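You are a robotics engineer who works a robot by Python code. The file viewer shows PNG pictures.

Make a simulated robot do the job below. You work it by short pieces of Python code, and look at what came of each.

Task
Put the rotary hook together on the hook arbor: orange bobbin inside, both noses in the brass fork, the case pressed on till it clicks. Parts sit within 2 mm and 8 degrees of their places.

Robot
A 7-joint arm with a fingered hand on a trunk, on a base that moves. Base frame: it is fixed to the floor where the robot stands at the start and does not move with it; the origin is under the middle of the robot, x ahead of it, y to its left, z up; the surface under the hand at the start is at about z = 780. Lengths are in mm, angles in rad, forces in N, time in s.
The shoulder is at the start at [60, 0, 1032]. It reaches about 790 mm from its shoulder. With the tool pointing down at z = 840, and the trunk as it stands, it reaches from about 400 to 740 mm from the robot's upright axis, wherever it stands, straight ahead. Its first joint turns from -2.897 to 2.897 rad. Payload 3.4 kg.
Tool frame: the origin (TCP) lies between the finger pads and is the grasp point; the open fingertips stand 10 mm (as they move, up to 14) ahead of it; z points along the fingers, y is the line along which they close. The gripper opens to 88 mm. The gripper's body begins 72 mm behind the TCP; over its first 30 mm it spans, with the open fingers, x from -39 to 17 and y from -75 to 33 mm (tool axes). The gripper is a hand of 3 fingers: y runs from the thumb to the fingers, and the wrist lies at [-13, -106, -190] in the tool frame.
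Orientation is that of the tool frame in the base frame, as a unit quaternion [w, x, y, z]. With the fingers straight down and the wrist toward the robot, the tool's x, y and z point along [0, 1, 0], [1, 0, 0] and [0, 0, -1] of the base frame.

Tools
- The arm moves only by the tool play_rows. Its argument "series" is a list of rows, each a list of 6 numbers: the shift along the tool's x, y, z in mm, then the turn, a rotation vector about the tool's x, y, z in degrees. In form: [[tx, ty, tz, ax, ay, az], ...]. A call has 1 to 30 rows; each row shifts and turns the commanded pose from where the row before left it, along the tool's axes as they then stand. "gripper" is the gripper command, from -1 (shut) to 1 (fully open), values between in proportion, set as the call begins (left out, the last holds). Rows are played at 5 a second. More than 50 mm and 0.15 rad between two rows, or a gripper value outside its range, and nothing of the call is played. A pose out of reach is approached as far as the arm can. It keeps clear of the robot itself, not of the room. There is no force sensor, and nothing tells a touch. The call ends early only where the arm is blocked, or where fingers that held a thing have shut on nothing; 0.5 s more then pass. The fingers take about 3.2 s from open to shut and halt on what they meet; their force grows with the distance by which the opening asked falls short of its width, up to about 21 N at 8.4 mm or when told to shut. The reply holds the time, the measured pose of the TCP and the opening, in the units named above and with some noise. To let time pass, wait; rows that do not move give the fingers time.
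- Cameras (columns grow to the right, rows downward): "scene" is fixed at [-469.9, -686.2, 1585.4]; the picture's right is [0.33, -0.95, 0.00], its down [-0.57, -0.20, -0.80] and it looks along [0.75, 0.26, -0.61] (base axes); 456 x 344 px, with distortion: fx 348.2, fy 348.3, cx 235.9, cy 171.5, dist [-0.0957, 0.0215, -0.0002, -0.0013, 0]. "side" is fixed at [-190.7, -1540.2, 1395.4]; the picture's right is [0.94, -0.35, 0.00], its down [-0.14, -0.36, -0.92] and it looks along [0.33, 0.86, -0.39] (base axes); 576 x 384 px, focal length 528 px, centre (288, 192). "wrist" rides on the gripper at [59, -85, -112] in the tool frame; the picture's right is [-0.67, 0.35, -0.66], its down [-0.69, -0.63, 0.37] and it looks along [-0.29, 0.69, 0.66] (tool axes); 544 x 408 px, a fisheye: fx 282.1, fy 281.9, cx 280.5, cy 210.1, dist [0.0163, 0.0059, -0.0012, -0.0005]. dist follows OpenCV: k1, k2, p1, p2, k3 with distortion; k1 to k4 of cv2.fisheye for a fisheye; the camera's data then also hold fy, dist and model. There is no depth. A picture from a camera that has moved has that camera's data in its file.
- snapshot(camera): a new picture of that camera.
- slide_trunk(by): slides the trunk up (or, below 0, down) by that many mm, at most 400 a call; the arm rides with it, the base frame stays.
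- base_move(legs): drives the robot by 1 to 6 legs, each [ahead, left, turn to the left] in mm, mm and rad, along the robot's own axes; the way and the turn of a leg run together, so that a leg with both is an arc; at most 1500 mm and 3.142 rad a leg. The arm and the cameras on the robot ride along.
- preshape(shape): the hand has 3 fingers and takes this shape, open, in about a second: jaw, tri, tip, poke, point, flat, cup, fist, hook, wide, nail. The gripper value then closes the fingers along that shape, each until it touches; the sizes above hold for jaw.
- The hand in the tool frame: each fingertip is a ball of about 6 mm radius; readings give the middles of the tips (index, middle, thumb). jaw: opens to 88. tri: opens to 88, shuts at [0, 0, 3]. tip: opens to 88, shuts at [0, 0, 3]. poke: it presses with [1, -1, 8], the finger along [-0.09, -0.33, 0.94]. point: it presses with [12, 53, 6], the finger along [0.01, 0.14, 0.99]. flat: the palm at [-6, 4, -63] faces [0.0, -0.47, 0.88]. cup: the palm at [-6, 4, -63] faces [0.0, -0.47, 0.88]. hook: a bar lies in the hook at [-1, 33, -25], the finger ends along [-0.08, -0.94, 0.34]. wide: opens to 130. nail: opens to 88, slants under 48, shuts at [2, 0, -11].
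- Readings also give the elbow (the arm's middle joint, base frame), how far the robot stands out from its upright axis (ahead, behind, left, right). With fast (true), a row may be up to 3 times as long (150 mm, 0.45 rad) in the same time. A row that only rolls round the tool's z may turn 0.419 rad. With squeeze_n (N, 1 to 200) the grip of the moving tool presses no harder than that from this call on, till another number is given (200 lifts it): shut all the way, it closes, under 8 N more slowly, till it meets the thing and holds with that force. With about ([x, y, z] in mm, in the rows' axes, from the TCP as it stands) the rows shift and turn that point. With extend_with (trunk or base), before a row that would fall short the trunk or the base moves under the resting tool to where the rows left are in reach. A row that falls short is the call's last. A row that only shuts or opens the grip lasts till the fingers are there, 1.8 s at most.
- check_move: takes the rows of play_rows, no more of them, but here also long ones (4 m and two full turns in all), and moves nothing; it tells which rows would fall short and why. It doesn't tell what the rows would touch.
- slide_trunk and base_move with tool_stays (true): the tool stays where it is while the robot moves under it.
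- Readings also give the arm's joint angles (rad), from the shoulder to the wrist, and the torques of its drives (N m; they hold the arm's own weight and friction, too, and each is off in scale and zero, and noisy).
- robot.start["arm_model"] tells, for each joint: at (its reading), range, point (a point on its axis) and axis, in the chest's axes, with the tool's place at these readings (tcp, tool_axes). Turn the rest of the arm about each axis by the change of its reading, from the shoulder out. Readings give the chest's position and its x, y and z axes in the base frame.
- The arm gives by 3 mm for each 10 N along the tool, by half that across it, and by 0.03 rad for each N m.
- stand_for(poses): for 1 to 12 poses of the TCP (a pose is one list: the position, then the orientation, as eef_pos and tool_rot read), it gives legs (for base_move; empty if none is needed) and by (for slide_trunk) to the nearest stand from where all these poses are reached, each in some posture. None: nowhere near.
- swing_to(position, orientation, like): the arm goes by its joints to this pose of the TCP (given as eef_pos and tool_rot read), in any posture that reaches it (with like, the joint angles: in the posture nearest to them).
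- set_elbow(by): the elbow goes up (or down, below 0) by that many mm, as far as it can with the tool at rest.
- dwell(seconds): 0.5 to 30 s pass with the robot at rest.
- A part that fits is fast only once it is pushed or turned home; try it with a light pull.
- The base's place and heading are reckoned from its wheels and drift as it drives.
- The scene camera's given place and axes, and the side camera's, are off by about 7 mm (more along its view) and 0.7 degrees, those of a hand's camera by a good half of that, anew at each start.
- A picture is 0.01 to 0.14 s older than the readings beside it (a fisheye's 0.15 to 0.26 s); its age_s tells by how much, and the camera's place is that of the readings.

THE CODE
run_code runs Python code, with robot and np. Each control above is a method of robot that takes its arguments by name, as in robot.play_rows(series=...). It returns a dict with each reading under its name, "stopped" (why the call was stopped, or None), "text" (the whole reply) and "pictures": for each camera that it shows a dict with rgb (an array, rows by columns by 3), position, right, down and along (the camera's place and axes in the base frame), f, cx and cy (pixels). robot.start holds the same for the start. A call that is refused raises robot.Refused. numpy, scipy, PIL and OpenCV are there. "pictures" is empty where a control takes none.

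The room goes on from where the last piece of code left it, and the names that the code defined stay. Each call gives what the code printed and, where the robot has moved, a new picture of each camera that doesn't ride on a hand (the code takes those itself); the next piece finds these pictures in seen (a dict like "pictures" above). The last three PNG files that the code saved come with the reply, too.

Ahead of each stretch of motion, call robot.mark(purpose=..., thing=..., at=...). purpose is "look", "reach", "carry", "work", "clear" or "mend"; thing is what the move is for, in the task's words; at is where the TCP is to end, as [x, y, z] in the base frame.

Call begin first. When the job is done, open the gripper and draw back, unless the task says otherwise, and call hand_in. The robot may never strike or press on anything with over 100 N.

Request:
begin()

```text
The code runs in /workdir/runs/start0.
t: 0.0
eef_pos: [464.5, 21.0, 1138.8]
tool_rot: [0.0, 0.706, 0.708, 0.0]
opening: 87.7
shape: jaw
fingertips: [[5.0, 49.3, 2.4], [-9.3, 49.6, 3.0], [0.1, -49.9, 1.3]]
joint angles: [0.07, -0.175, 0.084, 1.745, 0.005, 0.925, 0.016]
joint torques: [-0.52, -5.21, -0.25, -5.96, 0.06, -0.42, 0.07]
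elbow: [50.0, 3.8, 1294.3]
trunk travel left (down, up): [-505.0, 85.0]
robot x, y, heading: [1.3, 0.8, -0.0]
stands out: [528.0, 245.0, 238.0, 237.0]
chest position: [-0.4, 0.1, 1030.6]
chest axes: [[1.0, 0.0, 0.0005], [0.0, 1.0, -0.0006], [-0.0005, 0.0006, 1.0]]
at 0 s; pictures: scene, side
```

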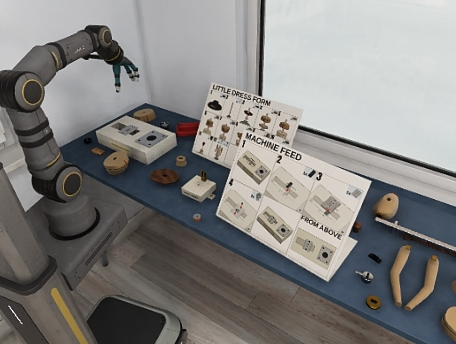

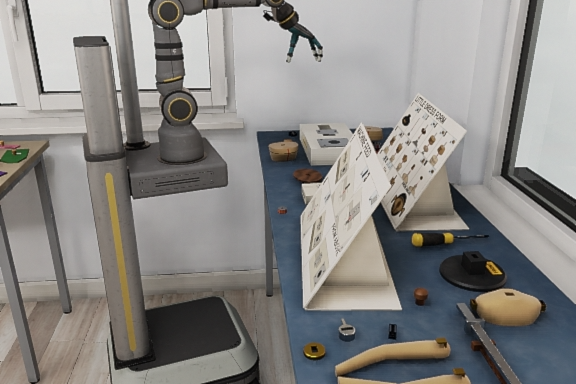

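```python
import cv2, numpy as np
from PIL import Image
print(robot.start.keys())
print(robot.start['text'])
print(robot.start['arm_model'])
def save(rgb,name,scale=1,crop=None):
    a=np.asarray(rgb)
    if crop is not None:
        x0,y0,x1,y1=crop; a=a[y0:y1,x0:x1]
    a=cv2.resize(a,None,fx=scale,fy=scale,interpolation=cv2.INTER_CUBIC)
    Image.fromarray(a).save(name)
P={}
for c in ['scene','side','wrist']:
    r=robot.snapshot(camera=c)
    P[c]=r['pictures'][c]
    print({k:v for k,v in P[c].items() if k!='rgb'})
    save(P[c]['rgb'],c+'.png',3 if c=='scene' else 2.5)
```

```text
dict_keys(['stopped', 'text', 't', 'eef_pos', 'tool_rot', 'opening', 'shape', 'fingertips', 'joint angles', 'joint torques', 'elbow', 'trunk travel left (down, up)', 'robot x, y, heading', 'stands out', 'chest position', 'chest axes', 'pictures', 'arm_model'])
t: 0.0
eef_pos: [464.5, 21.0, 1138.8]
tool_rot: [0.0, 0.706, 0.708, 0.0]
opening: 87.7
shape: jaw
fingertips: [[5.0, 49.3, 2.4], [-9.3, 49.6, 3.0], [0.1, -49.9, 1.3]]
joint angles: [0.07, -0.175, 0.084, 1.745, 0.005, 0.925, 0.016]
joint torques: [-0.52, -5.21, -0.25, -5.96, 0.06, -0.42, 0.07]
elbow: [50.0, 3.8, 1294.3]
trunk travel left (down, up): [-505.0, 85.0]
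robot x, y, heading: [1.3, 0.8, -0.0]
stands out: [528.0, 245.0, 238.0, 237.0]
chest position: [-0.4, 0.1, 1030.6]
chest axes: [[1.0, 0.0, 0.0005], [0.0, 1.0, -0.0006], [-0.0005, 0.0006, 1.0]]
{'at': [0.06894, -0.17453, 0.08343, 1.74515, 0.00454, 0.92468, 0.01641], 'range': [[-2.86234, 2.86234], [-1.46608, 2.05949], [-2.56563, 2.56563], [0.03491, 2.56563], [-2.86234, 2.86234], [-2.00713, 2.00713], [-3.00197, 3.00197]], 'point': [[60.5, -0.5, -153.2], [60.5, -0.6, 0.3], [47.1, 0.3, 77.3], [49.3, 2.9, 262.7], [148.7, 4.7, 296.8], [359.9, 7.5, 296.6], [402.0, 7.5, 240.7]], 'axis': [[-0.0005, 0.0006, -1.0], [0.069, 0.9976, 0.0005], [-0.1727, 0.0114, 0.9849], [-0.0131, 0.9998, -0.0139], [0.9999, 0.0131, -0.0009], [-0.0131, 0.9999, -0.0094], [0.6014, 0.0004, -0.799]], 'slides': [False, False, False, False, False, False, False], 'tcp': [465.7, 20.2, 106.8], 'tool_axes': [[0.0, 1.0, 0.0005], [1.0, 0.0, -0.0005], [-0.0005, 0.0005, -1.0]]}
{'position': array([-469.9, -686.2, 1585.4]), 'right': array([ 0.3251, -0.9457,  0.    ]), 'down': array([-0.5727, -0.1969, -0.7958]), 'along': array([ 0.7525,  0.2587, -0.6056]), 'f': 348.2, 'cx': 235.9, 'cy': 171.5, 'fy': 348.3, 'dist': array([-0.0957,  0.0215, -0.0002, -0.0013,  0.    ]), 'model': 'radial', 'age_s': 0.108}
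{'position': array([ -190.7, -1540.2,  1395.4]), 'right': array([ 0.9353, -0.3538,  0.    ]), 'down': array([-0.1375, -0.3636, -0.9214]), 'along': array([ 0.326 ,  0.8618, -0.3887]), 'f': 527.5, 'cx': 288.0, 'cy': 192.0, 'age_s': 0.083}
{'position': array([ 379.3,   80.2, 1250.9]), 'right': array([ 0.3485, -0.6688,  0.6567]), 'down': array([-0.6292, -0.6863, -0.365 ]), 'along': array([ 0.6947, -0.286 , -0.66  ]), 'f': 282.1, 'cx': 280.5, 'cy': 210.1, 'fy': 281.9, 'dist': array([ 0.0163,  0.0059, -0.0012, -0.0005]), 'model': 'fisheye', 'age_s': 0.164}
at 0 s; pictures: scene.png, side.png, wrist.png
```

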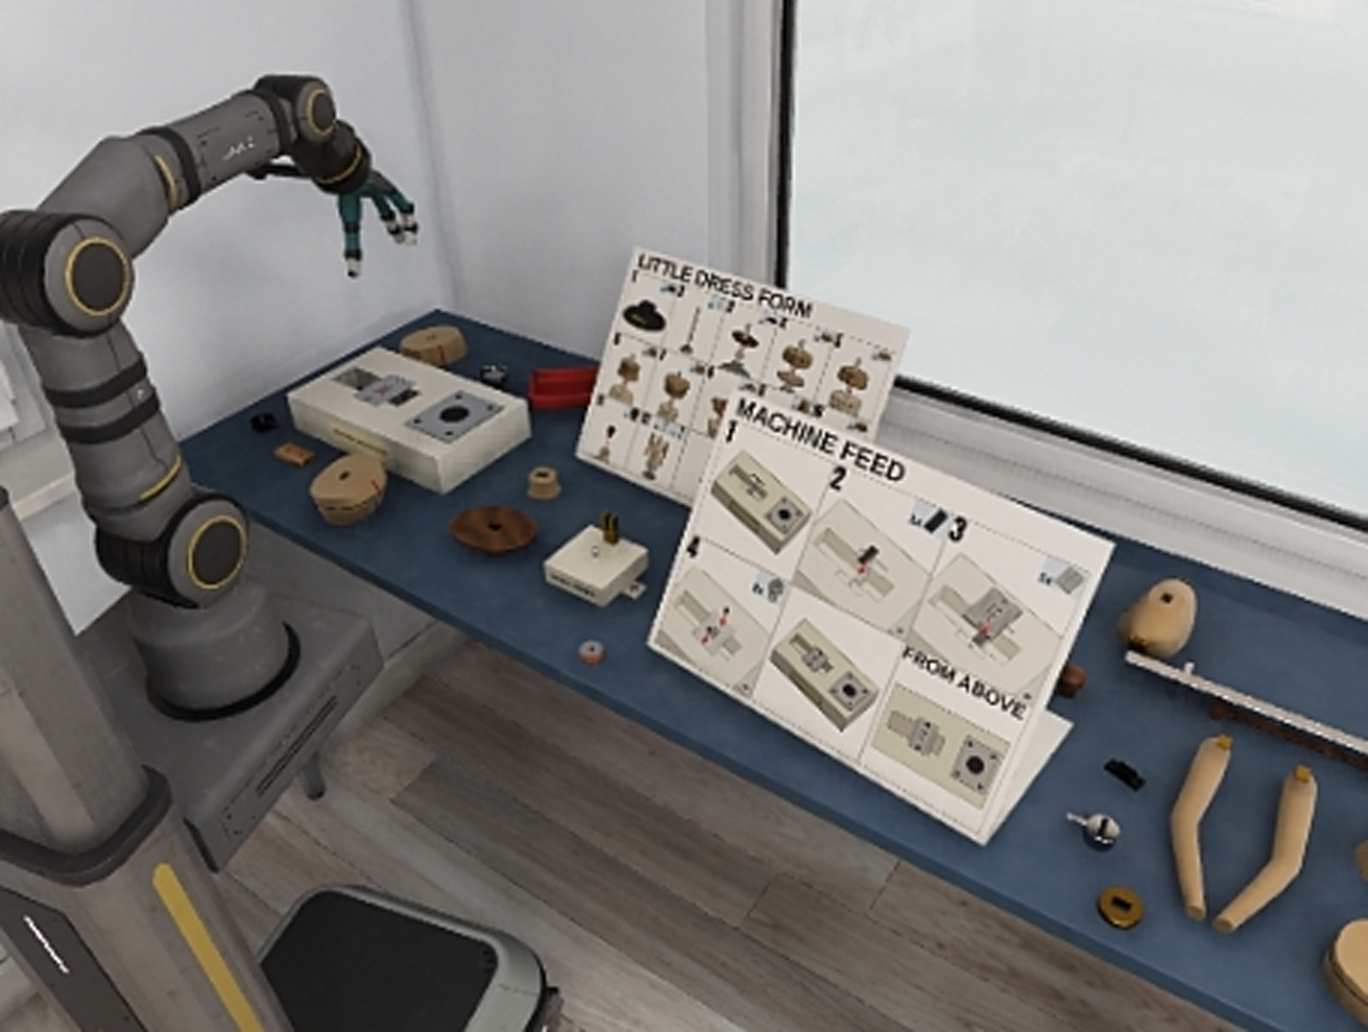

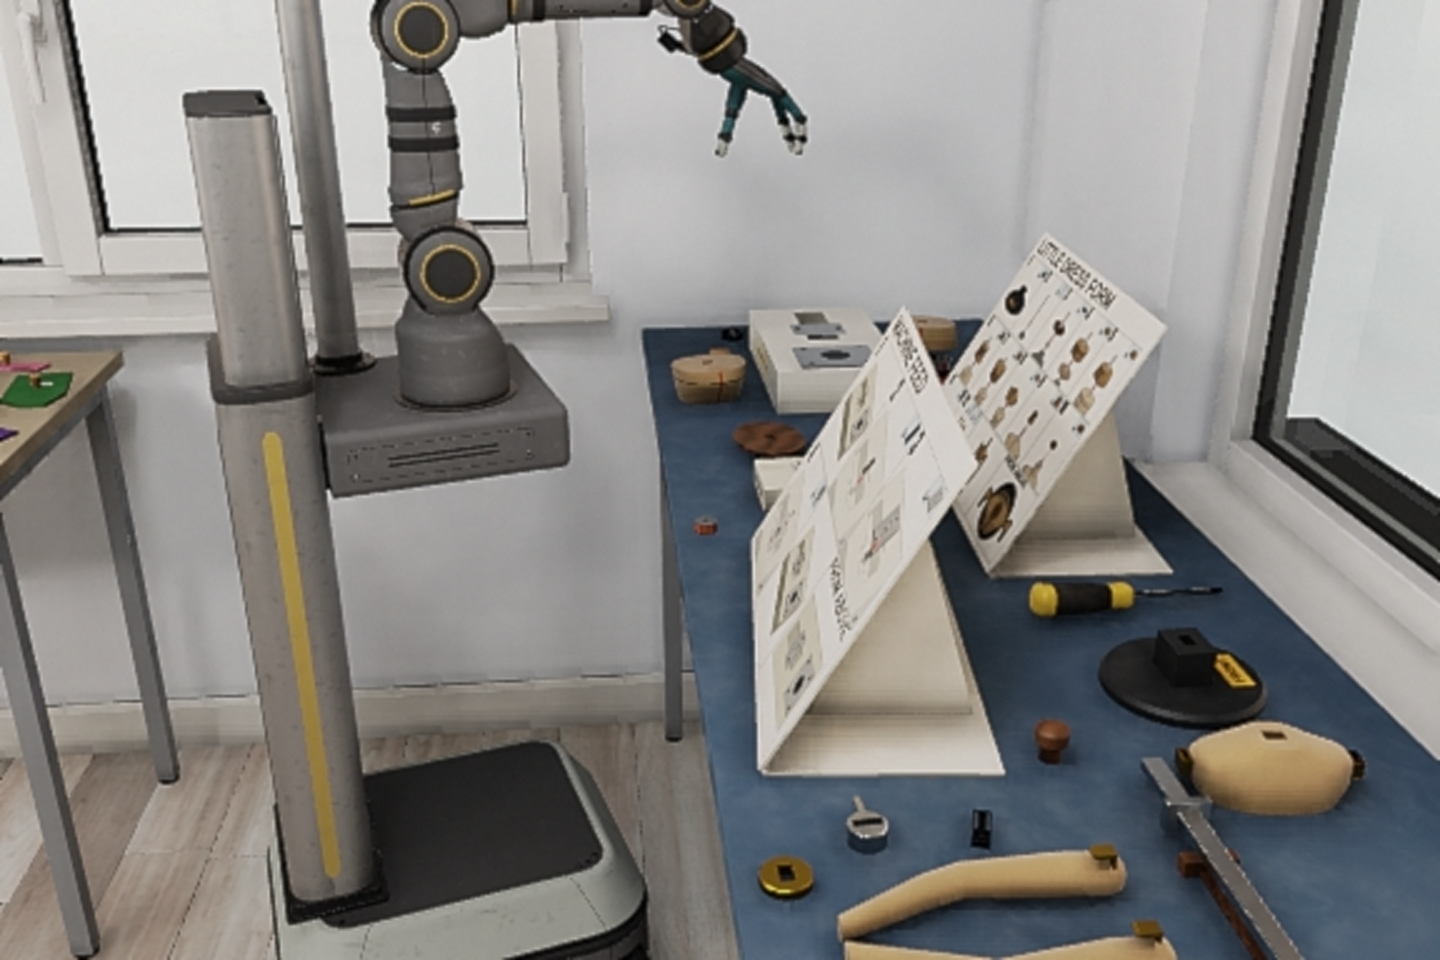

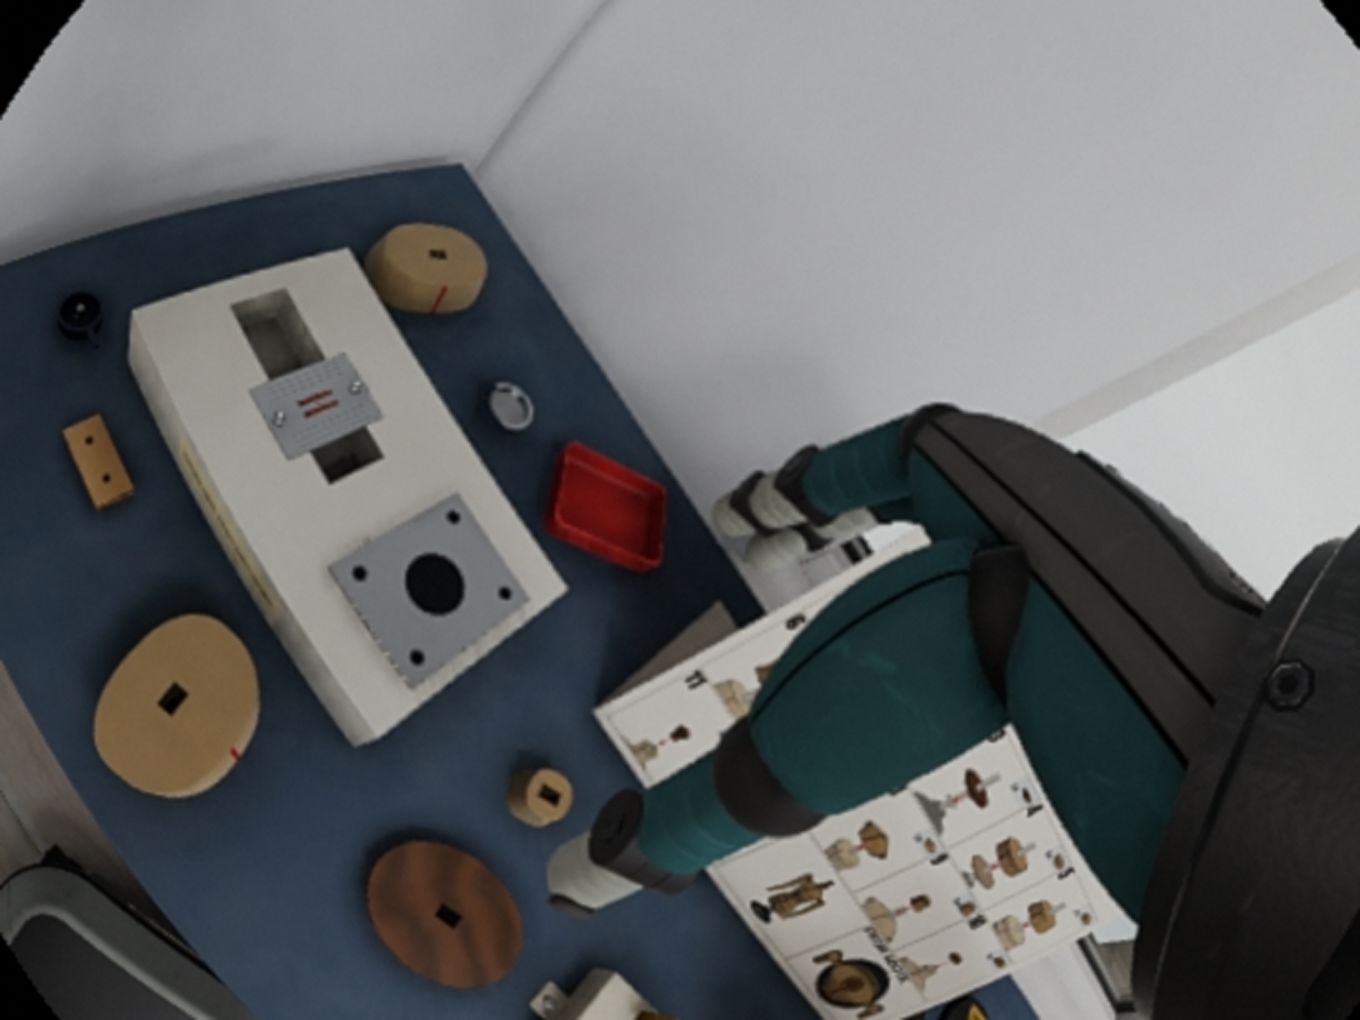

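```python
def avg(cam,n=8):
    ims=[];
    for i in range(n):
        r=robot.snapshot(camera=cam); p=r['pictures'][cam]; ims.append(p['rgb'].astype(np.float32))
    p=dict(p); p['rgb']=np.clip(np.mean(ims,0),0,255).astype(np.uint8); p['f32']=np.mean(ims,0)
    p['read']={k:v for k,v in r.items() if k not in('pictures','text')}
    return p
for c in ['scene','side','wrist']: P[c]=avg(c)
print(P['wrist']['read'])
def tile(items,name,size=500,cols=3,gamma=1.0):
    ts=[]
    for p,(u,v),h in items:
        a=p['rgb']; a=cv2.copyMakeBorder(a,100,100,100,100,cv2.BORDER_CONSTANT)
        a=a[int(v)-h+100:int(v)+h+100,int(u)-h+100:int(u)+h+100]
        a=(255*(a/255.)**gamma).astype(np.uint8)
        ts.append(cv2.resize(a,(size,size),interpolation=cv2.INTER_LANCZOS4))
    while len(ts)%cols: ts.append(np.zeros_like(ts[0]))
    Image.fromarray(np.vstack([np.hstack(ts[i:i+cols]) for i in range(0,len(ts),cols)])).save(name)
tile([(P['scene'],(199,186),22),(P['scene'],(197,218),12),(P['scene'],(365,277),14),(P['side'],(347,330),16),(P['side'],(282,210),12),(P['side'],(314,351),16)],'a.png',gamma=0.8)
tile([(P['wrist'],(32,127),18),(P['wrist'],(204,162),18),(P['scene'],(88,141),12),(P['scene'],(164,125),12),(P['side'],(293,133),12),(P['side'],(392,331),14)],'b.png',gamma=0.6)
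```

```text
{'stopped': None, 'taken': ''}
at 0 s; pictures: a.png, b.png
```

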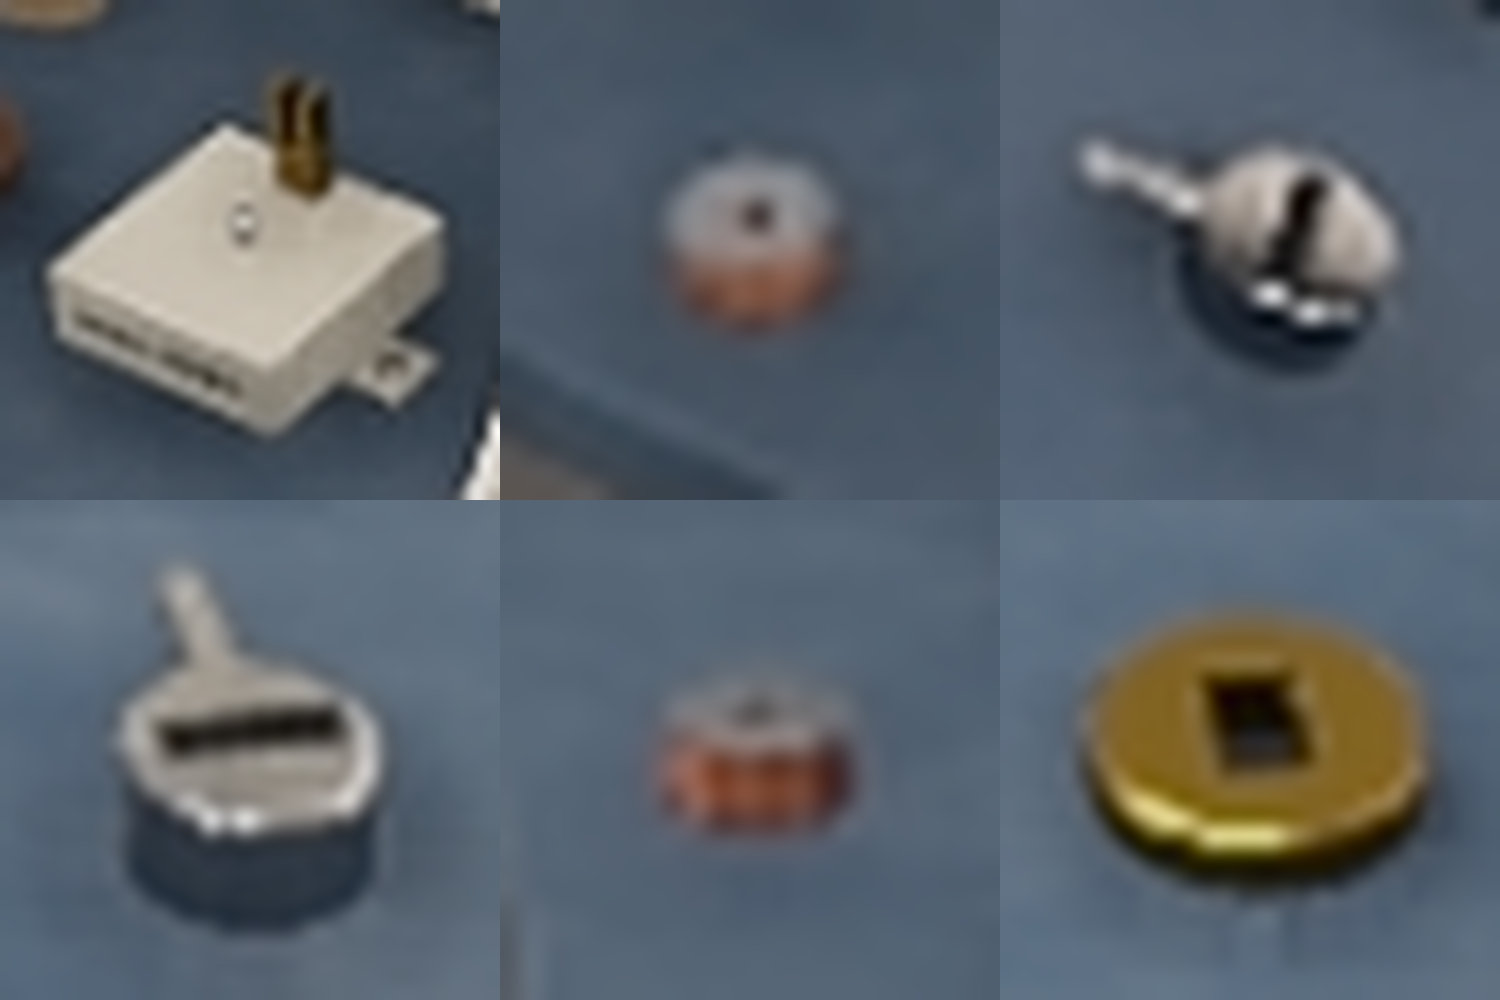

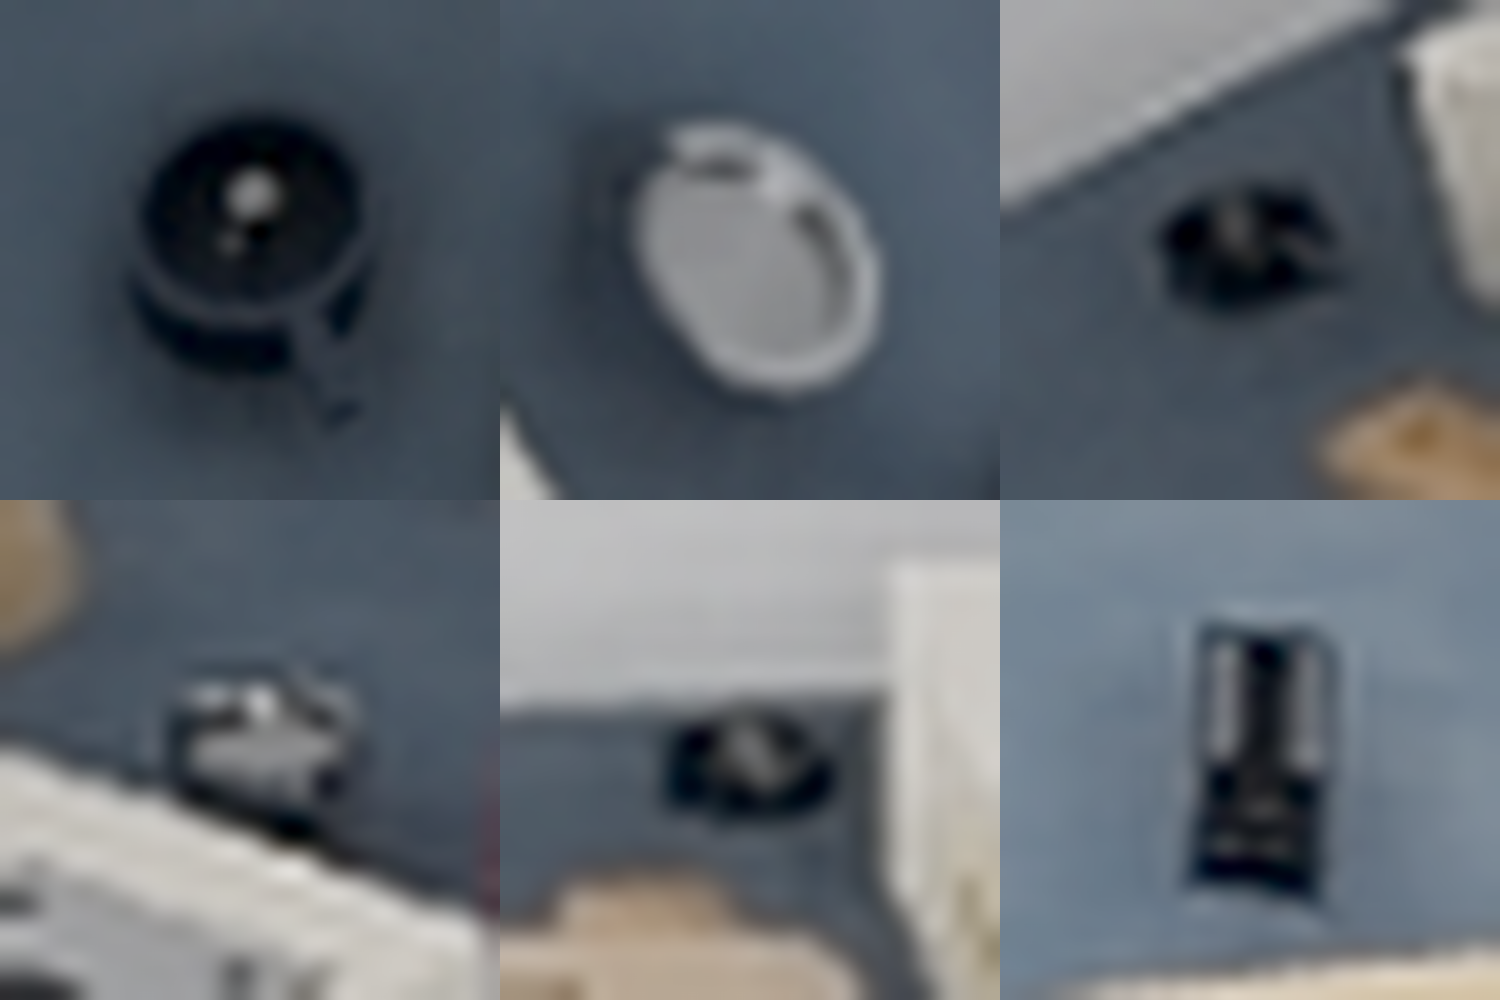

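```python
from scipy.spatial.transform import Rotation as Rot
from scipy.optimize import least_squares
def camR(p):
    R=np.array([p['right'],p['down'],p['along']]).T
    U,S,Vt=np.linalg.svd(R); return U@Vt
def Kof(p): return np.array([[p['f'],0,p['cx']],[0,p.get('fy',p['f']),p['cy']],[0,0,1.]])
def ray_c(p,uv):
    uv=np.atleast_2d(np.array(uv,float))
    x=(uv[:,0]-p['cx'])/p['f']; y=(uv[:,1]-p['cy'])/p.get('fy',p['f'])
    if p.get('model')=='fisheye':
        td=np.hypot(x,y); t=td.copy(); k=p['dist']
        for i in range(20): t=td/(1+k[0]*t**2+k[1]*t**4+k[2]*t**6+k[3]*t**8)
        s=np.sin(t)/np.maximum(td,1e-9); return np.c_[x*s,y*s,np.cos(t)]
    if 'dist' in p:
        q=cv2.undistortPoints(uv.reshape(-1,1,2),Kof(p),np.array(p['dist'])).reshape(-1,2); x,y=q.T
    d=np.c_[x,y,np.ones_like(x)]; return d/np.linalg.norm(d,axis=1)[:,None]
def ray(p,uv): return ray_c(p,uv)@camR(p).T
def proj_c(p,c):
    if p.get('model')=='fisheye':
        r=np.hypot(c[:,0],c[:,1]); t=np.arctan2(r,c[:,2]); k=p['dist']
        td=t*(1+k[0]*t**2+k[1]*t**4+k[2]*t**6+k[3]*t**8); s=td/np.maximum(r,1e-9)
        x=c[:,0]*s;y=c[:,1]*s
    else:
        x=c[:,0]/c[:,2];y=c[:,1]/c[:,2]
        if 'dist' in p:
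            k=p['dist']; r2=x*x+y*y; g=1+k[0]*r2+k[1]*r2**2+k[4]*r2**3
            x,y=x*g+2*k[2]*x*y+k[3]*(r2+2*x*x), y*g+k[2]*(r2+2*y*y)+2*k[3]*x*y
    return np.c_[x*p['f']+p['cx'],y*p.get('fy',p['f'])+p['cy']]
def proj(p,X):
    X=np.atleast_2d(np.array(X,float)); return proj_c(p,(X-p['position'])@camR(p))
def onz(p,uv,z):
    d=ray(p,uv); o=np.array(p['position']); return o+d*((z-o[2])/d[:,2])[:,None]
def tri(obs):
    A=np.zeros((3,3));b=np.zeros(3)
    for p,uv in obs:
        d=ray(p,uv)[0]; M=np.eye(3)-np.outer(d,d); A+=M; b+=M@p['position']
    X=np.linalg.solve(A,b); return X,[np.round(proj(p,X)[0]-uv,1) for p,uv in obs]
np.set_printoptions(precision=2,suppress=True,linewidth=160)
def T(c,h,x,y,size=500): return (c[0]-h+(x%size+.5)*2*h/size-.5, c[1]-h+(y%size+.5)*2*h/size-.5)
print('bobbin top',tri([(P['scene'],T((197,218),12,755,215)),(P['side'],T((282,210),12,757,712))]))
print('case top',tri([(P['scene'],T((365,277),14,1300,232)),(P['side'],T((347,330),16,252,742))]))
print('case nose',tri([(P['scene'],T((365,277),14,1090,155)),(P['side'],T((347,330),16,178,572))]))
print('basket stud',tri([(P['scene'],T((88,141),12,1237,215)),(P['wrist'],T((32,127),18,252,194)),(P['side'],T((293,133),12,745,740))]))
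print('hook',tri([(P['scene'],T((164,125),12,262,722)),(P['wrist'],T((204,162),18,765,255))]))
for z in (805,810,815):
    print('arbor',z,onz(P['scene'],[T((199,186),22,*q) for q in [(243,232),(50,272),(227,124),(443,215),(262,368),(305,188)]],z))
print('arbor base',onz(P['scene'],[T((199,186),22,*q) for q in [(58,335),(270,436),(443,280)]],780))
# top-down maps
def topview(p,z,x0,x1,y0,y1,s):
    xs=np.arange(x1,x0,-1/s); ys=np.arange(y1,y0,-1/s)
    Y,X=np.meshgrid(ys,xs); uv=proj(p,np.c_[X.ravel(),Y.ravel(),np.full(X.size,z)]).astype(np.float32).reshape(X.shape+(2,))
    return cv2.remap(p['rgb'],uv[...,0],uv[...,1],cv2.INTER_CUBIC)
def grid(im,x0,x1,y0,y1,s,step):
    im=im.copy()
    for x in np.arange(np.ceil(x0/step)*step,x1,step):
        r=int(round((x1-x)*s)); cv2.line(im,(0,r),(8,r),(255,255,0),1); cv2.putText(im,str(int(x)),(10,r+4),0,.4,(255,255,0),1)
        for y in np.arange(np.ceil(y0/step)*step,y1,step): cv2.circle(im,(int(round((y1-y)*s)),r),1,(255,255,0),-1)
    for y in np.arange(np.ceil(y0/step)*step,y1,step):
        c=int(round((y1-y)*s)); cv2.line(im,(c,0),(c,8),(255,255,0),1); cv2.putText(im,str(int(y)),(c-12,20),0,.4,(255,255,0),1)
    return im
b=(250,950,-1100,600,0.9)
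Image.fromarray(np.vstack([grid(topview(P[c],780,*b),*b,100) for c in ['scene','wrist']])).save('a.png')
```

```text
bobbin top (array([ 257.09, -302.62,  790.66]), [array([ 0.2, -1. ]), array([-0.8,  0.9])])
case top (array([ 186.99, -842.27,  792.99]), [array([ 0. , -0.2]), array([-0.2,  0.2])])
case nose (array([ 192.94, -809.87,  792.54]), [array([ 0. , -0.4]), array([-0.4,  0.4])])
basket stud (array([560.22, 378.7 , 781.1 ]), [array([-0.7, -2.9]), array([-4.3,  3.9]), array([1.5, 2. ])])
hook (array([791.59,  98.22, 782.31]), [array([ 1.7, -2. ]), array([-5.3,  1.8])])
arbor 805 [[ 387.35 -249.46  805.  ]
 [ 350.11 -201.09  805.  ]
 [ 436.04 -222.23  805.  ]
 [ 415.46 -305.26  805.  ]
 [ 330.44 -280.87  805.  ]
 [ 413.84 -259.07  805.  ]]
arbor 810 [[ 381.86 -252.26  810.  ]
 [ 344.85 -204.2   810.  ]
 [ 430.24 -225.2   810.  ]
 [ 409.79 -307.7   810.  ]
 [ 325.31 -283.46  810.  ]
 [ 408.18 -261.81  810.  ]]
arbor 815 [[ 376.37 -255.05  815.  ]
 [ 339.6  -207.31  815.  ]
 [ 424.43 -228.17  815.  ]
 [ 404.11 -310.14  815.  ]
 [ 320.19 -286.06  815.  ]
 [ 402.51 -264.55  815.  ]]
arbor base [[ 349.53 -201.46  780.  ]
 [ 328.33 -282.68  780.  ]
 [ 413.48 -305.09  780.  ]]
at 0 s; pictures: a.png
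```

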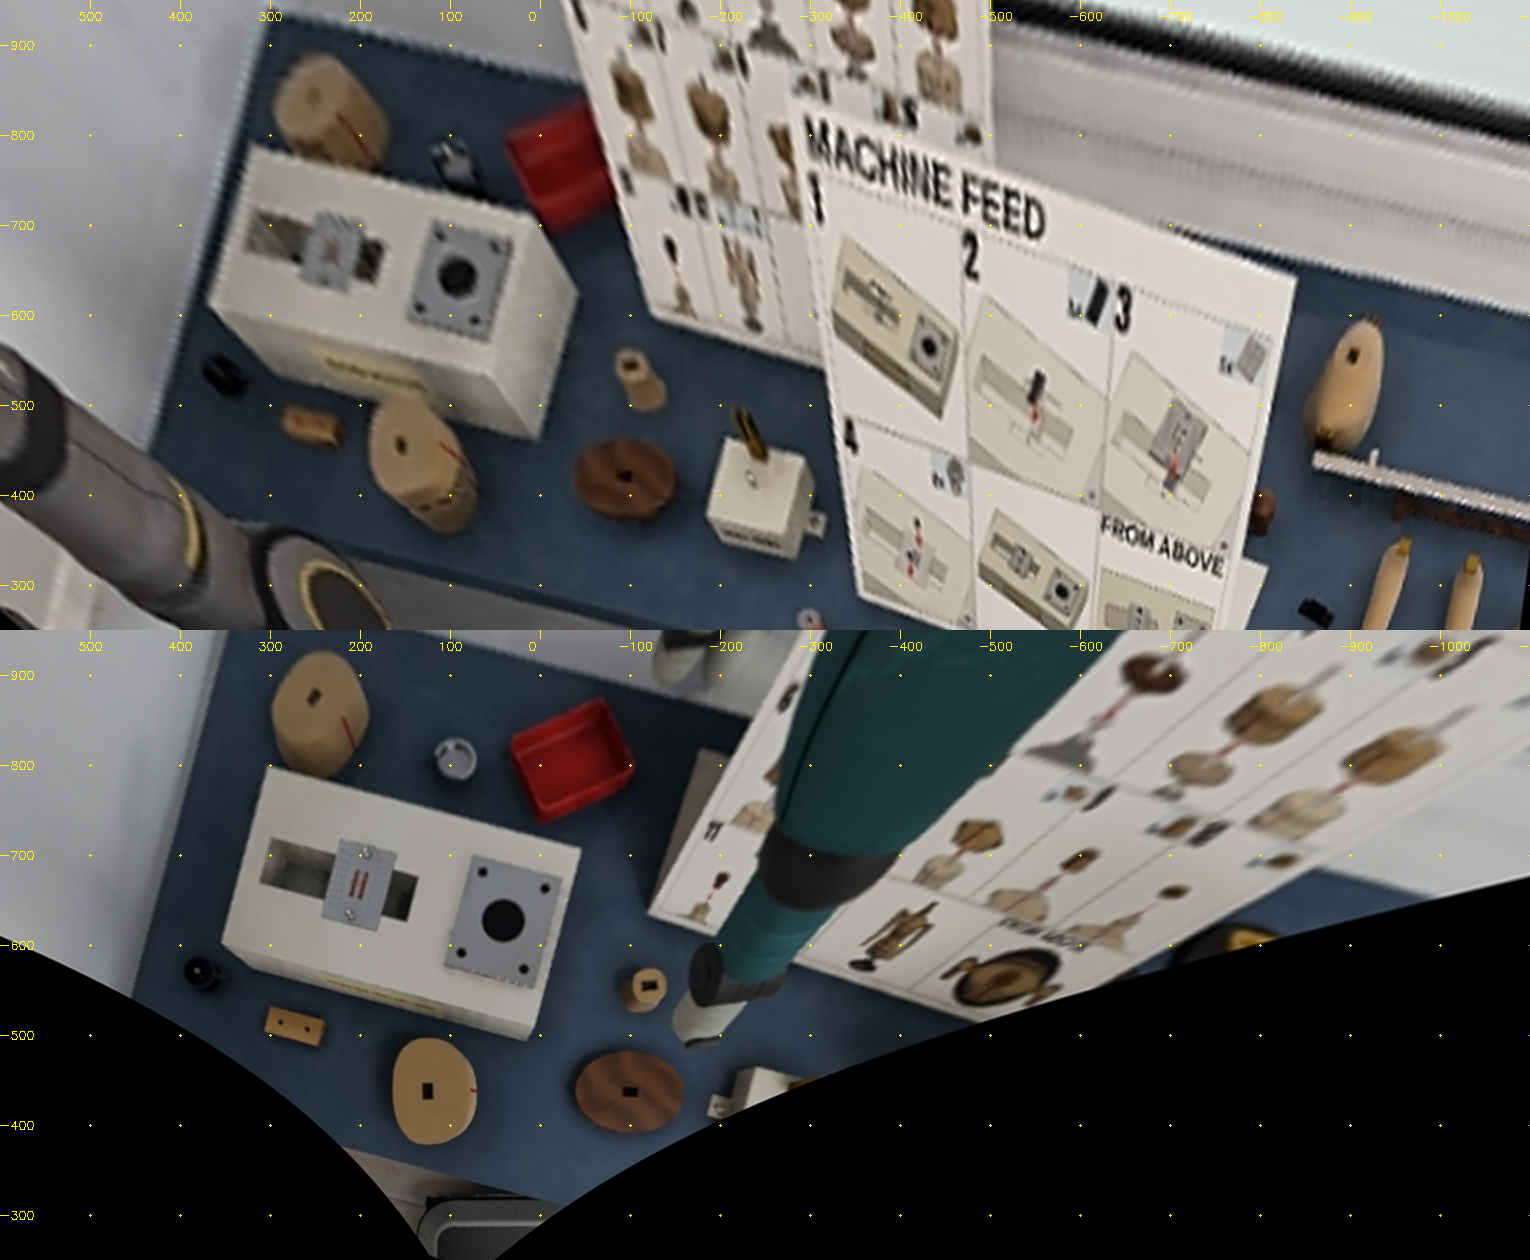

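```python
def Rdown(h):
    h=np.radians(h); y=np.array([np.cos(h),np.sin(h),0]); z=np.array([0,0,-1.]); return np.array([np.cross(y,z),y,z]).T
def q_of(R):
    q=Rot.from_matrix(R).as_quat(); return [float(q[3]),float(q[0]),float(q[1]),float(q[2])]
def R_of(q): return Rot.from_quat([q[1],q[2],q[3],q[0]]).as_matrix()
def pose(p,h): return [float(a) for a in p]+q_of(Rdown(h))
L={'hook':pose((803,95,790),7),'basket':pose((565,378,790),30),'bobbin':pose((270,-303,788),-45),'case':pose((195,-842,790),-75),'arbor':pose((400,-255,820),-25)}
for k,v in L.items(): print(k,robot.stand_for(poses=[v])['text'])
print(robot.stand_for(poses=[L[k] for k in ['hook','basket','bobbin','arbor']])['text'])
print(robot.stand_for(poses=list(L.values()))['text'])
print(robot.stand_for(poses=[L[k] for k in ['case','arbor']])['text'])
def sc(x,y): return (P['scene'],((x+.5)/3-.5,(y+.5)/3-.5))
def sd(x,y): return (P['side'],((x+.5)/2.5-.5,(y+.5)/2.5-.5))
def wr(x,y): return (P['wrist'],((x+.5)/2.5-.5,(y+.5)/2.5-.5))
print('feed card TL',tri([sc(736,392),sd(904,307)]))
print('feed card TR',tri([sc(1114,543),sd(979,465)]))
print('feed card BL',tri([sc(647,645),sd(752,543)]))
print('feed card BR',tri([sc(985,846),sd(760,772)]))
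print('feed card back R',tri([sc(1073,722),sd(1003,773)]))
print('dress card TL',tri([sc(636,246),sd(1046,233)]))
print('dress card TR',tri([sc(911,329),sd(1166,326)]))
print('platform front right top',tri([sc(372,628),sd(566,408)]))
print('platform front right bot',tri([sc(383,668),sd(568,463)]))
print('platform back right bot',tri([sc(219,872),sd(334,497)]))
print('bed near right top',tri([sc(441,463),sd(779,374),wr(375,725)]))
print('bed near right bot',tri([sc(443,493),sd(779,413),wr(356,746)]))
print('bed near left top',tri([sc(288,395),sd(749,311),wr(133,311)]))
print('thumb',tri([sc(353,272),sd(721,151)]))
```

```text
hook legs: [[225.0, 0.0, 0.0]]
by: -200.0
basket legs: [[75.0, 75.0, 0.0]]
by: 0.0
bobbin legs: []
by: 0.0
case legs: [[0.0, -300.0, 0.0]]
by: 0.0
arbor legs: []
by: 0.0
legs: [[225.0, 0.0, 0.0]]
by: -200.0
legs: None
by: None
legs: [[0.0, -300.0, 0.0]]
by: 0.0
feed card TL (array([ 429.22, -408.43, 1038.33]), [array([ 0.4, -2.1]), array([-1.4,  2.3])])
feed card TR (array([ 288.57, -790.7 , 1038.48]), [array([ 0.2, -0.8]), array([-0.7,  0.9])])
feed card BL (array([ 292.15, -353.03,  779.47]), [array([ 0.2, -1. ]), array([-0.8,  0.9])])
feed card BR (array([ 143.58, -741.49,  781.12]), [array([ 0. , -0.4]), array([-0.4,  0.4])])
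feed card back R (array([ 322.93, -808.6 ,  780.08]), [array([ 0. , -0.2]), array([-0.2,  0.2])])
dress card TL (array([ 757.43, -162.93, 1036.33]), [array([ 0.4, -1.9]), array([-1.2,  2.3])])
dress card TR (array([ 631.31, -555.64, 1038.07]), [array([ 0.4, -1.8]), array([-1.4,  2.3])])
platform front right top (array([ 148.07, -115.47,  867.64]), [array([ 0.7, -3. ]), array([-2.1,  2.3])])
platform front right bot (array([ 151.68, -109.57,  798.88]), [array([ 0.3, -1.5]), array([-1.1,  1.2])])
platform back right bot (array([-118.15, -111.85,  799.64]), [array([ 0.2, -0.8]), array([-0.6,  0.5])])
bed near right top (array([490.64,  20.06, 824.38]), [array([-0.9, -3.7]), array([1.8, 2.9]), array([-4.5,  5.7])])
bed near right bot (array([487.11,  17.62, 773.62]), [array([ 0.5, -2.6]), array([0.9, 1.8]), array([-4.7,  3.2])])
bed near left top (array([568.08, 323.03, 827.61]), [array([-0.7, -3.3]), array([1.5, 2.1]), array([-5. ,  4.8])])
thumb (array([ 393.02,   13.2 , 1130.31]), [array([ 0.4, -2.5]), array([-1.3,  2.4])])
at 0 s; pictures: scene, side
```

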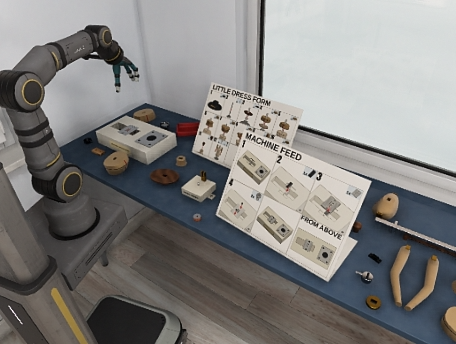

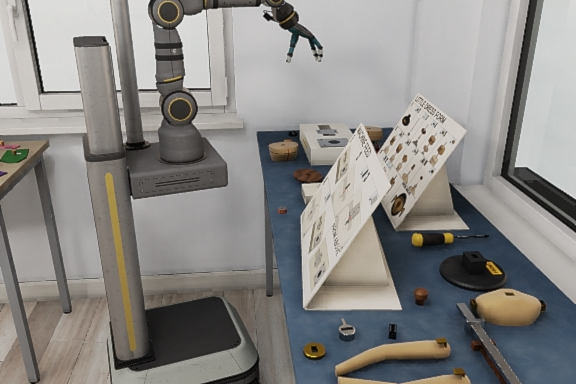

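```python
for i in range(4):
    r=robot.snapshot(camera='wrist'); p=r['pictures']['wrist']; print(p['position'],p['right']*100,p['along']*100,r['text'], p['rgb'].mean())
AM=robot.start['arm_model']
at=np.array(AM['at']); rng=np.array(AM['range']); pts=np.array(AM['point']); axs=np.array(AM['axis'])
def fk(q):
    R=np.eye(3); t=np.zeros(3); J=[]
    for i in range(7):
        J.append(R@pts[i]+t)
        Ri=Rot.from_rotvec(axs[i]/np.linalg.norm(axs[i])*(q[i]-at[i])).as_matrix()
        t=t+R@(pts[i]-Ri@pts[i]); R=R@Ri
    return R@np.array(AM['tcp'])+t, R@np.array(AM['tool_axes']).T, np.array(J)
def Rz(d): return Rot.from_euler('z',d,degrees=True).as_matrix()
def ik(p,R,base,q0=None,cz=1031):
    Rb=Rz(base[2]); o=np.array([base[0],base[1],cz]); pl=Rb.T@(np.array(p)-o); Rl=Rb.T@R
    if q0 is None: q0=np.array([-np.arctan2(pl[1],pl[0]-60),0.6,0,1.5,0,0.4,0])
    def f(q):
        a,B,J=fk(q); return np.r_[a-pl,200*Rot.from_matrix(B@Rl.T).as_rotvec(),1.0*q[2],0.1*(q-q0)]
    s=least_squares(f,np.clip(q0,rng[:,0]+.01,rng[:,1]-.01),bounds=(rng[:,0],rng[:,1]))
    J=fk(s.x)[2]@Rb.T+o
    return s.x,np.linalg.norm(s.fun[:6]),J[3],J[5]
for base in [(125,130,-14.5),(140,170,-14.5)]:
    print(base)
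    for n,p,h in [('hook',(797,95,790),-15),('hook',(797,95,790),-35),('basket',(565,378,790),135),('basket',(565,378,790),150),('basket',(565,378,790),165),('arb',(405,-245,830),-104),('arb',(405,-245,830),-120),('arb',(405,-245,830),-134),('arb',(405,-245,900),-104),('bob',(280,-295,790),-90)]:
        print(n,h,*ik(p,Rdown(h),base))
```

```text
[ 379.3   80.2 1250.9] [ 34.85 -66.88  65.67] [ 69.47 -28.6  -66.  ] taken 96.34405336889658
[ 379.3   80.2 1250.9] [ 34.85 -66.88  65.67] [ 69.47 -28.6  -66.  ] taken 110.76325211457132
[ 379.3   80.2 1250.9] [ 34.85 -66.88  65.67] [ 69.47 -28.6  -66.  ] taken 104.57511083477509
[ 379.3   80.2 1250.9] [ 34.85 -66.88  65.67] [ 69.47 -28.6  -66.  ] taken 107.44525993608228
(125, 130, -14.5)
hook -15 [-0.25  1.02 -0.02  1.2  -0.46  0.33  0.65] 0.0002331452664769846 [ 422.83  114.06 1139.36] [691.44 110.22 979.75]
hook -35 [-0.32  1.07 -0.02  1.1  -0.74  0.57  1.23] 0.0002520447378611118 [ 427.62  130.48 1126.67] [703.   145.39 979.75]
basket 135 [-0.65  1.01  0.01  1.22  0.61  1.25 -2.25] 0.00017706799840579564 [ 403.49  205.86 1141.62] [648.78 312.09 979.79]
basket 150 [-0.68  1.1   0.01  1.03  0.51  1.43 -2.37] 0.00019223613305331544 [ 409.15  217.01 1117.78] [662.99 336.02 979.79]
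basket 165 [-0.72  1.2   0.01  0.85  0.4   1.6  -2.5 ] 0.00025963697290944245 [ 411.43  229.37 1092.52] [670.52 362.82 979.78]
arb -104 [ 0.56  0.43 -0.01  2.1  -1.21  0.57  2.03] 0.0005096659837809589 [ 278.44   12.85 1254.18] [ 418.33 -139.19 1019.76]
arb -120 [ 0.52  0.49 -0.01  1.99 -1.    0.76  2.1 ] 0.00035160333210279603 [ 293.31    6.74 1244.26] [ 446.98 -146.96 1019.76]
arb -134 [ 0.5   0.56 -0.01  1.87 -0.85  0.92  2.18] 0.0002724009121635931 [ 305.52   -1.19 1233.16] [ 469.45 -160.03 1019.76]
arb -104 [ 0.57  0.24 -0.    2.08 -0.95  0.67  1.72] 0.0003479728811387177 [ 248.05   44.85 1276.23] [ 418.34 -139.18 1089.75]
bob -90 [ 1.04  0.48 -0.01  2.22  0.71 -0.24 -0.47] 0.00036489638953728966 [ 225.24  -31.08 1246.02] [ 267.4  -189.12  979.76]
(140, 170, -14.5)
hook -15 [-0.17  0.97 -0.02  1.3  -0.37  0.26  0.51] 0.00023473649803853498 [ 431.38  135.29 1151.15] [691.44 110.22 979.75]
hook -35 [-0.25  1.   -0.02  1.23 -0.78  0.48  1.22] 0.0003167019156800637 [ 436.36  152.04 1142.54] [703.   145.39 979.75]
basket 135 [-0.58  0.9   0.01  1.41  0.61  1.21 -2.35] 0.00018541028154723326 [ 412.22  227.05 1165.39] [648.79 312.09 979.79]
basket 150 [-0.62  0.98  0.01  1.27  0.49  1.36 -2.46] 0.00017866412443272287 [ 418.32  238.3  1147.8 ] [662.99 336.02 979.78]
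basket 165 [-0.66  1.05  0.01  1.14  0.38  1.49 -2.6 ] 0.00019414756102608535 [ 421.24  250.88 1131.34] [670.52 362.82 979.78]
arb -104 [ 0.67  0.48 -0.01  2.01 -1.19  0.52  1.92] 0.000528348504763648 [ 289.93   33.86 1246.04] [ 418.33 -139.19 1019.75]
arb -120 [ 0.62  0.55 -0.01  1.9  -1.01  0.72  2.  ] 0.00035488492066563615 [ 304.23   27.92 1235.81] [ 446.98 -146.96 1019.75]
arb -134 [ 0.6   0.62 -0.01  1.78 -0.86  0.9   2.09] 0.0002702598422163422 [ 316.01   19.96 1223.96] [ 469.45 -160.03 1019.76]
arb -104 [ 0.67  0.3  -0.01  1.99 -0.93  0.62  1.6 ] 0.0003508101440498556 [ 265.33   65.69 1269.34] [ 418.34 -139.18 1089.75]
bob -90 [ 1.1   0.56 -0.02  2.07  0.74 -0.16 -0.56] 0.0006099931540814933 [ 234.31   -9.59 1233.38] [ 267.4  -189.12  979.76]
at 0 s; pictures: none, as the robot has not moved
```

```python
robot.mark(purpose='reach',thing='rotary hook',at=[797,95,790])
r=robot.base_move(legs=[[114,165,-0.253]])
print(r['text'])
LAST=r
W=[]
def look(tag,n=6):
    p=avg('wrist',n); p['tag']=tag; p['eef']=np.array(LAST['eef_pos']); p['q']=LAST['tool_rot']; p['tips']=LAST['fingertips']; p['opening']=LAST['opening']; p['joints']=LAST['joint angles']
    W.append(p); print('view',len(W)-1,tag,p['position']); return p
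p=look('stand1'); save(p['rgb'],'wrist.png',2.5)
for q,rd in [(P['wrist'],robot.start),(p,LAST)]:
    R=R_of(rd['tool_rot']); print(R.T@(q['position']-rd['eef_pos'])); print((R.T@camR(q)).T*100)
```

```text
t: 1.8
eef_pos: [590.3, 55.8, 1138.6]
tool_rot: [0.002, 0.789, 0.615, 0.0]
opening: 87.7
shape: jaw
fingertips: [[5.0, 49.3, 2.4], [-9.3, 49.6, 3.0], [0.1, -49.9, 1.3]]
joint angles: [0.07, -0.175, 0.084, 1.745, 0.003, 0.925, 0.017]
joint torques: [-0.5, -5.23, -0.24, -5.93, 0.04, -0.41, 0.07]
elbow: [183.1, 139.9, 1292.2]
trunk travel left (down, up): [-505.0, 85.0]
robot x, y, heading: [134.7, 150.4, -0.252]
stands out: [529.0, 279.0, 266.0, 278.0]
chest position: [134.0, 149.3, 1031.7]
chest axes: [[0.9693, -0.246, 0.0004], [0.246, 0.9693, -0.0007], [-0.0002, 0.0008, 1.0]]
view 0 stand1 [ 520.1  132.6 1251.4]
[  59.44  -85.03 -112.1 ]
[[-66.98  34.66 -65.67]
 [-68.45 -63.11  36.5 ]
 [-28.8   69.39  66.  ]]
[  57.06  -86.47 -113.21]
[[-67.02  34.92 -65.49]
 [-68.48 -63.1   36.44]
 [-28.6   69.27  66.2 ]]
at 2 s; pictures: scene, side, wrist.png
```

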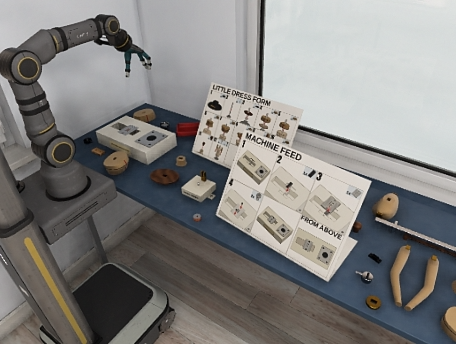

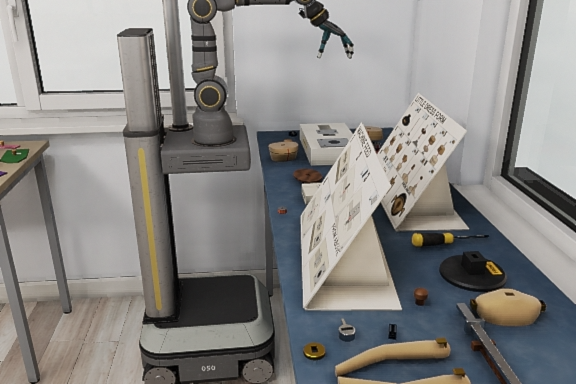

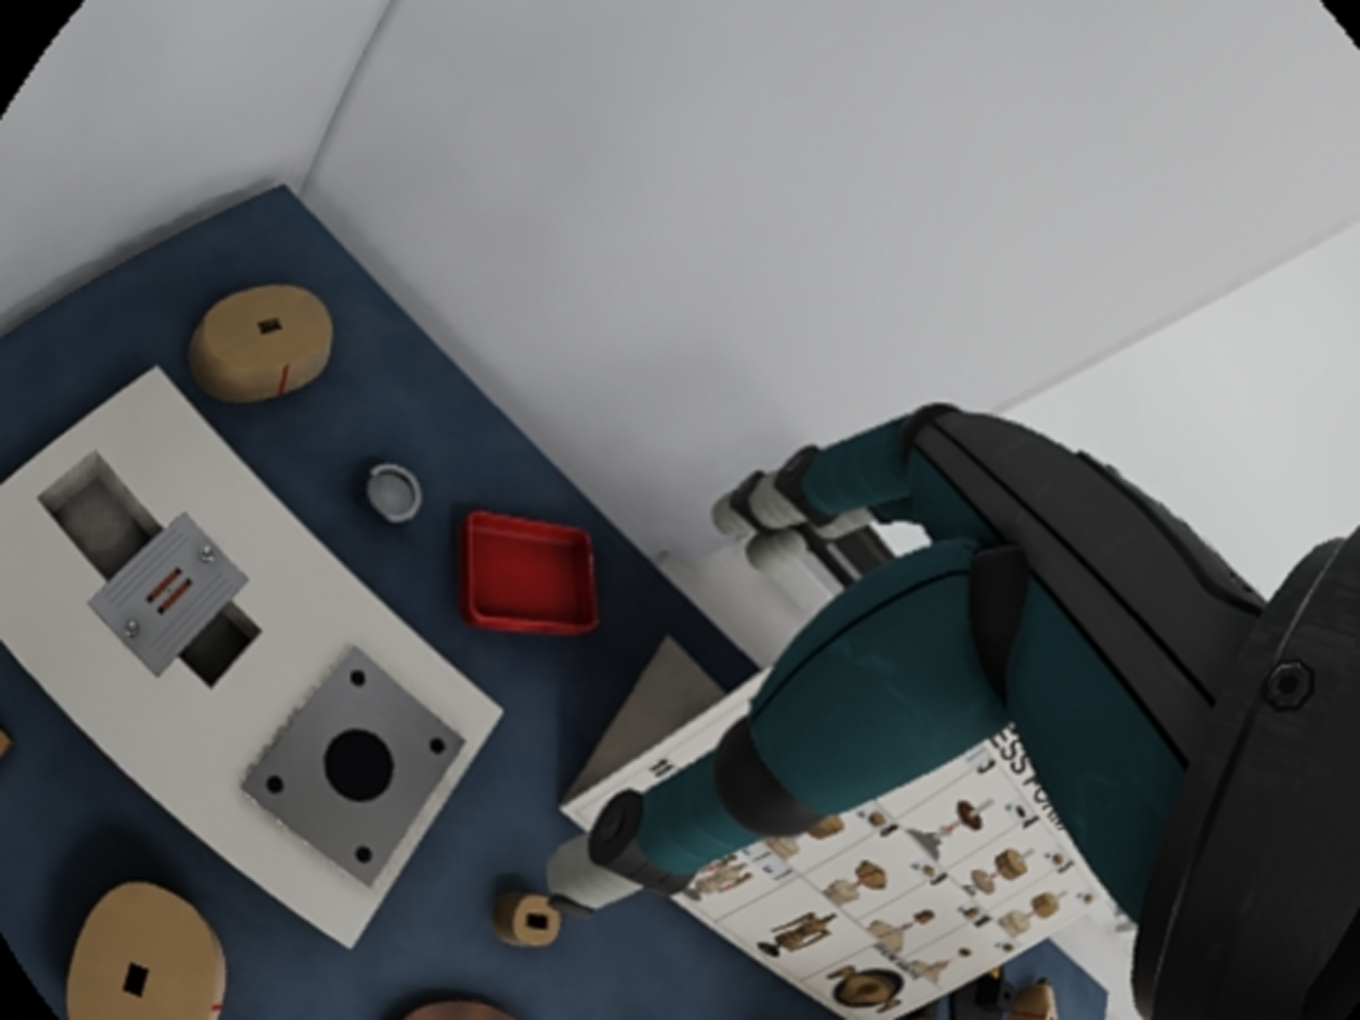

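```python
p=robot.snapshot(camera='wrist')['pictures']['wrist']; print(p['position'],p['right']*100,p['along']*100, W[0]['right']*100)
def w(i,x,y,s=2.5): return (W[i],((x+.5)/s-.5,(y+.5)/s-.5))
obs=[sc(425,160),sd(1045,100),wr(540,85),w(0,340,95)]
A=[];b=[]
for p,uv in obs:
    d=ray(p,uv)[0][:2]; n=np.array([-d[1],d[0]])/np.linalg.norm(d); A.append(n); o=p['position'][:2]+(np.array([24,10]) if p.get('model')!='fisheye' else 0); b.append(n@o)
X=np.linalg.lstsq(np.array(A),np.array(b),rcond=None)[0]; print('room corner',X,np.array(A)@X-b)
print('table corner',tri([wr(461,164),w(0,285,184)]),onz(*w(0,285,184),780),onz(*wr(461,164),780))
print('hook',tri([wr(512,404),w(0,394,491)]))
for a,b in [((454,517),(358,678)),((505,594),(437,746)),((360,573),(274,784)),((418,657),(364,854))]:
    print(tri([wr(*a),w(0,*b)]))
print(onz(*w(0,394,491),798))
tile([(W[0],(157,197),20),(P['wrist'],(204,162),20)],'a.png',cols=2,gamma=.7)
```

```text
[ 520.1  132.6 1251.4] [ 17.34 -73.31  65.76] [ 60.36 -44.86 -65.91] [ 17.34 -73.31  65.76]
room corner [1103.82  359.75] [-18.34   7.56   9.45   2.2 ]
table corner (array([1009.72,  336.14,  773.55]), [array([-0.1, -0. ]), array([0.1, 0. ])]) [[1003.04  333.61  780.  ]] [[1001.26  332.45  780.  ]]
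hook (array([787.27,  94.03, 803.89]), [array([-0.3, -0.1]), array([0.3, 0. ])])
(array([641.84,  66.19, 841.86]), [array([-0.4, -0.1]), array([0.4, 0. ])])
(array([626.11,   5.5 , 840.04]), [array([-0.3, -0.1]), array([0.3, 0. ])])
(array([564.03,  87.22, 841.59]), [array([-0.5, -0.2]), array([0.6, 0.1])])
(array([548.15,  26.55, 842.56]), [array([-0.4, -0.1]), array([0.4, 0. ])])
[[790.47  94.11 798.  ]]
at 2 s; pictures: a.png
```

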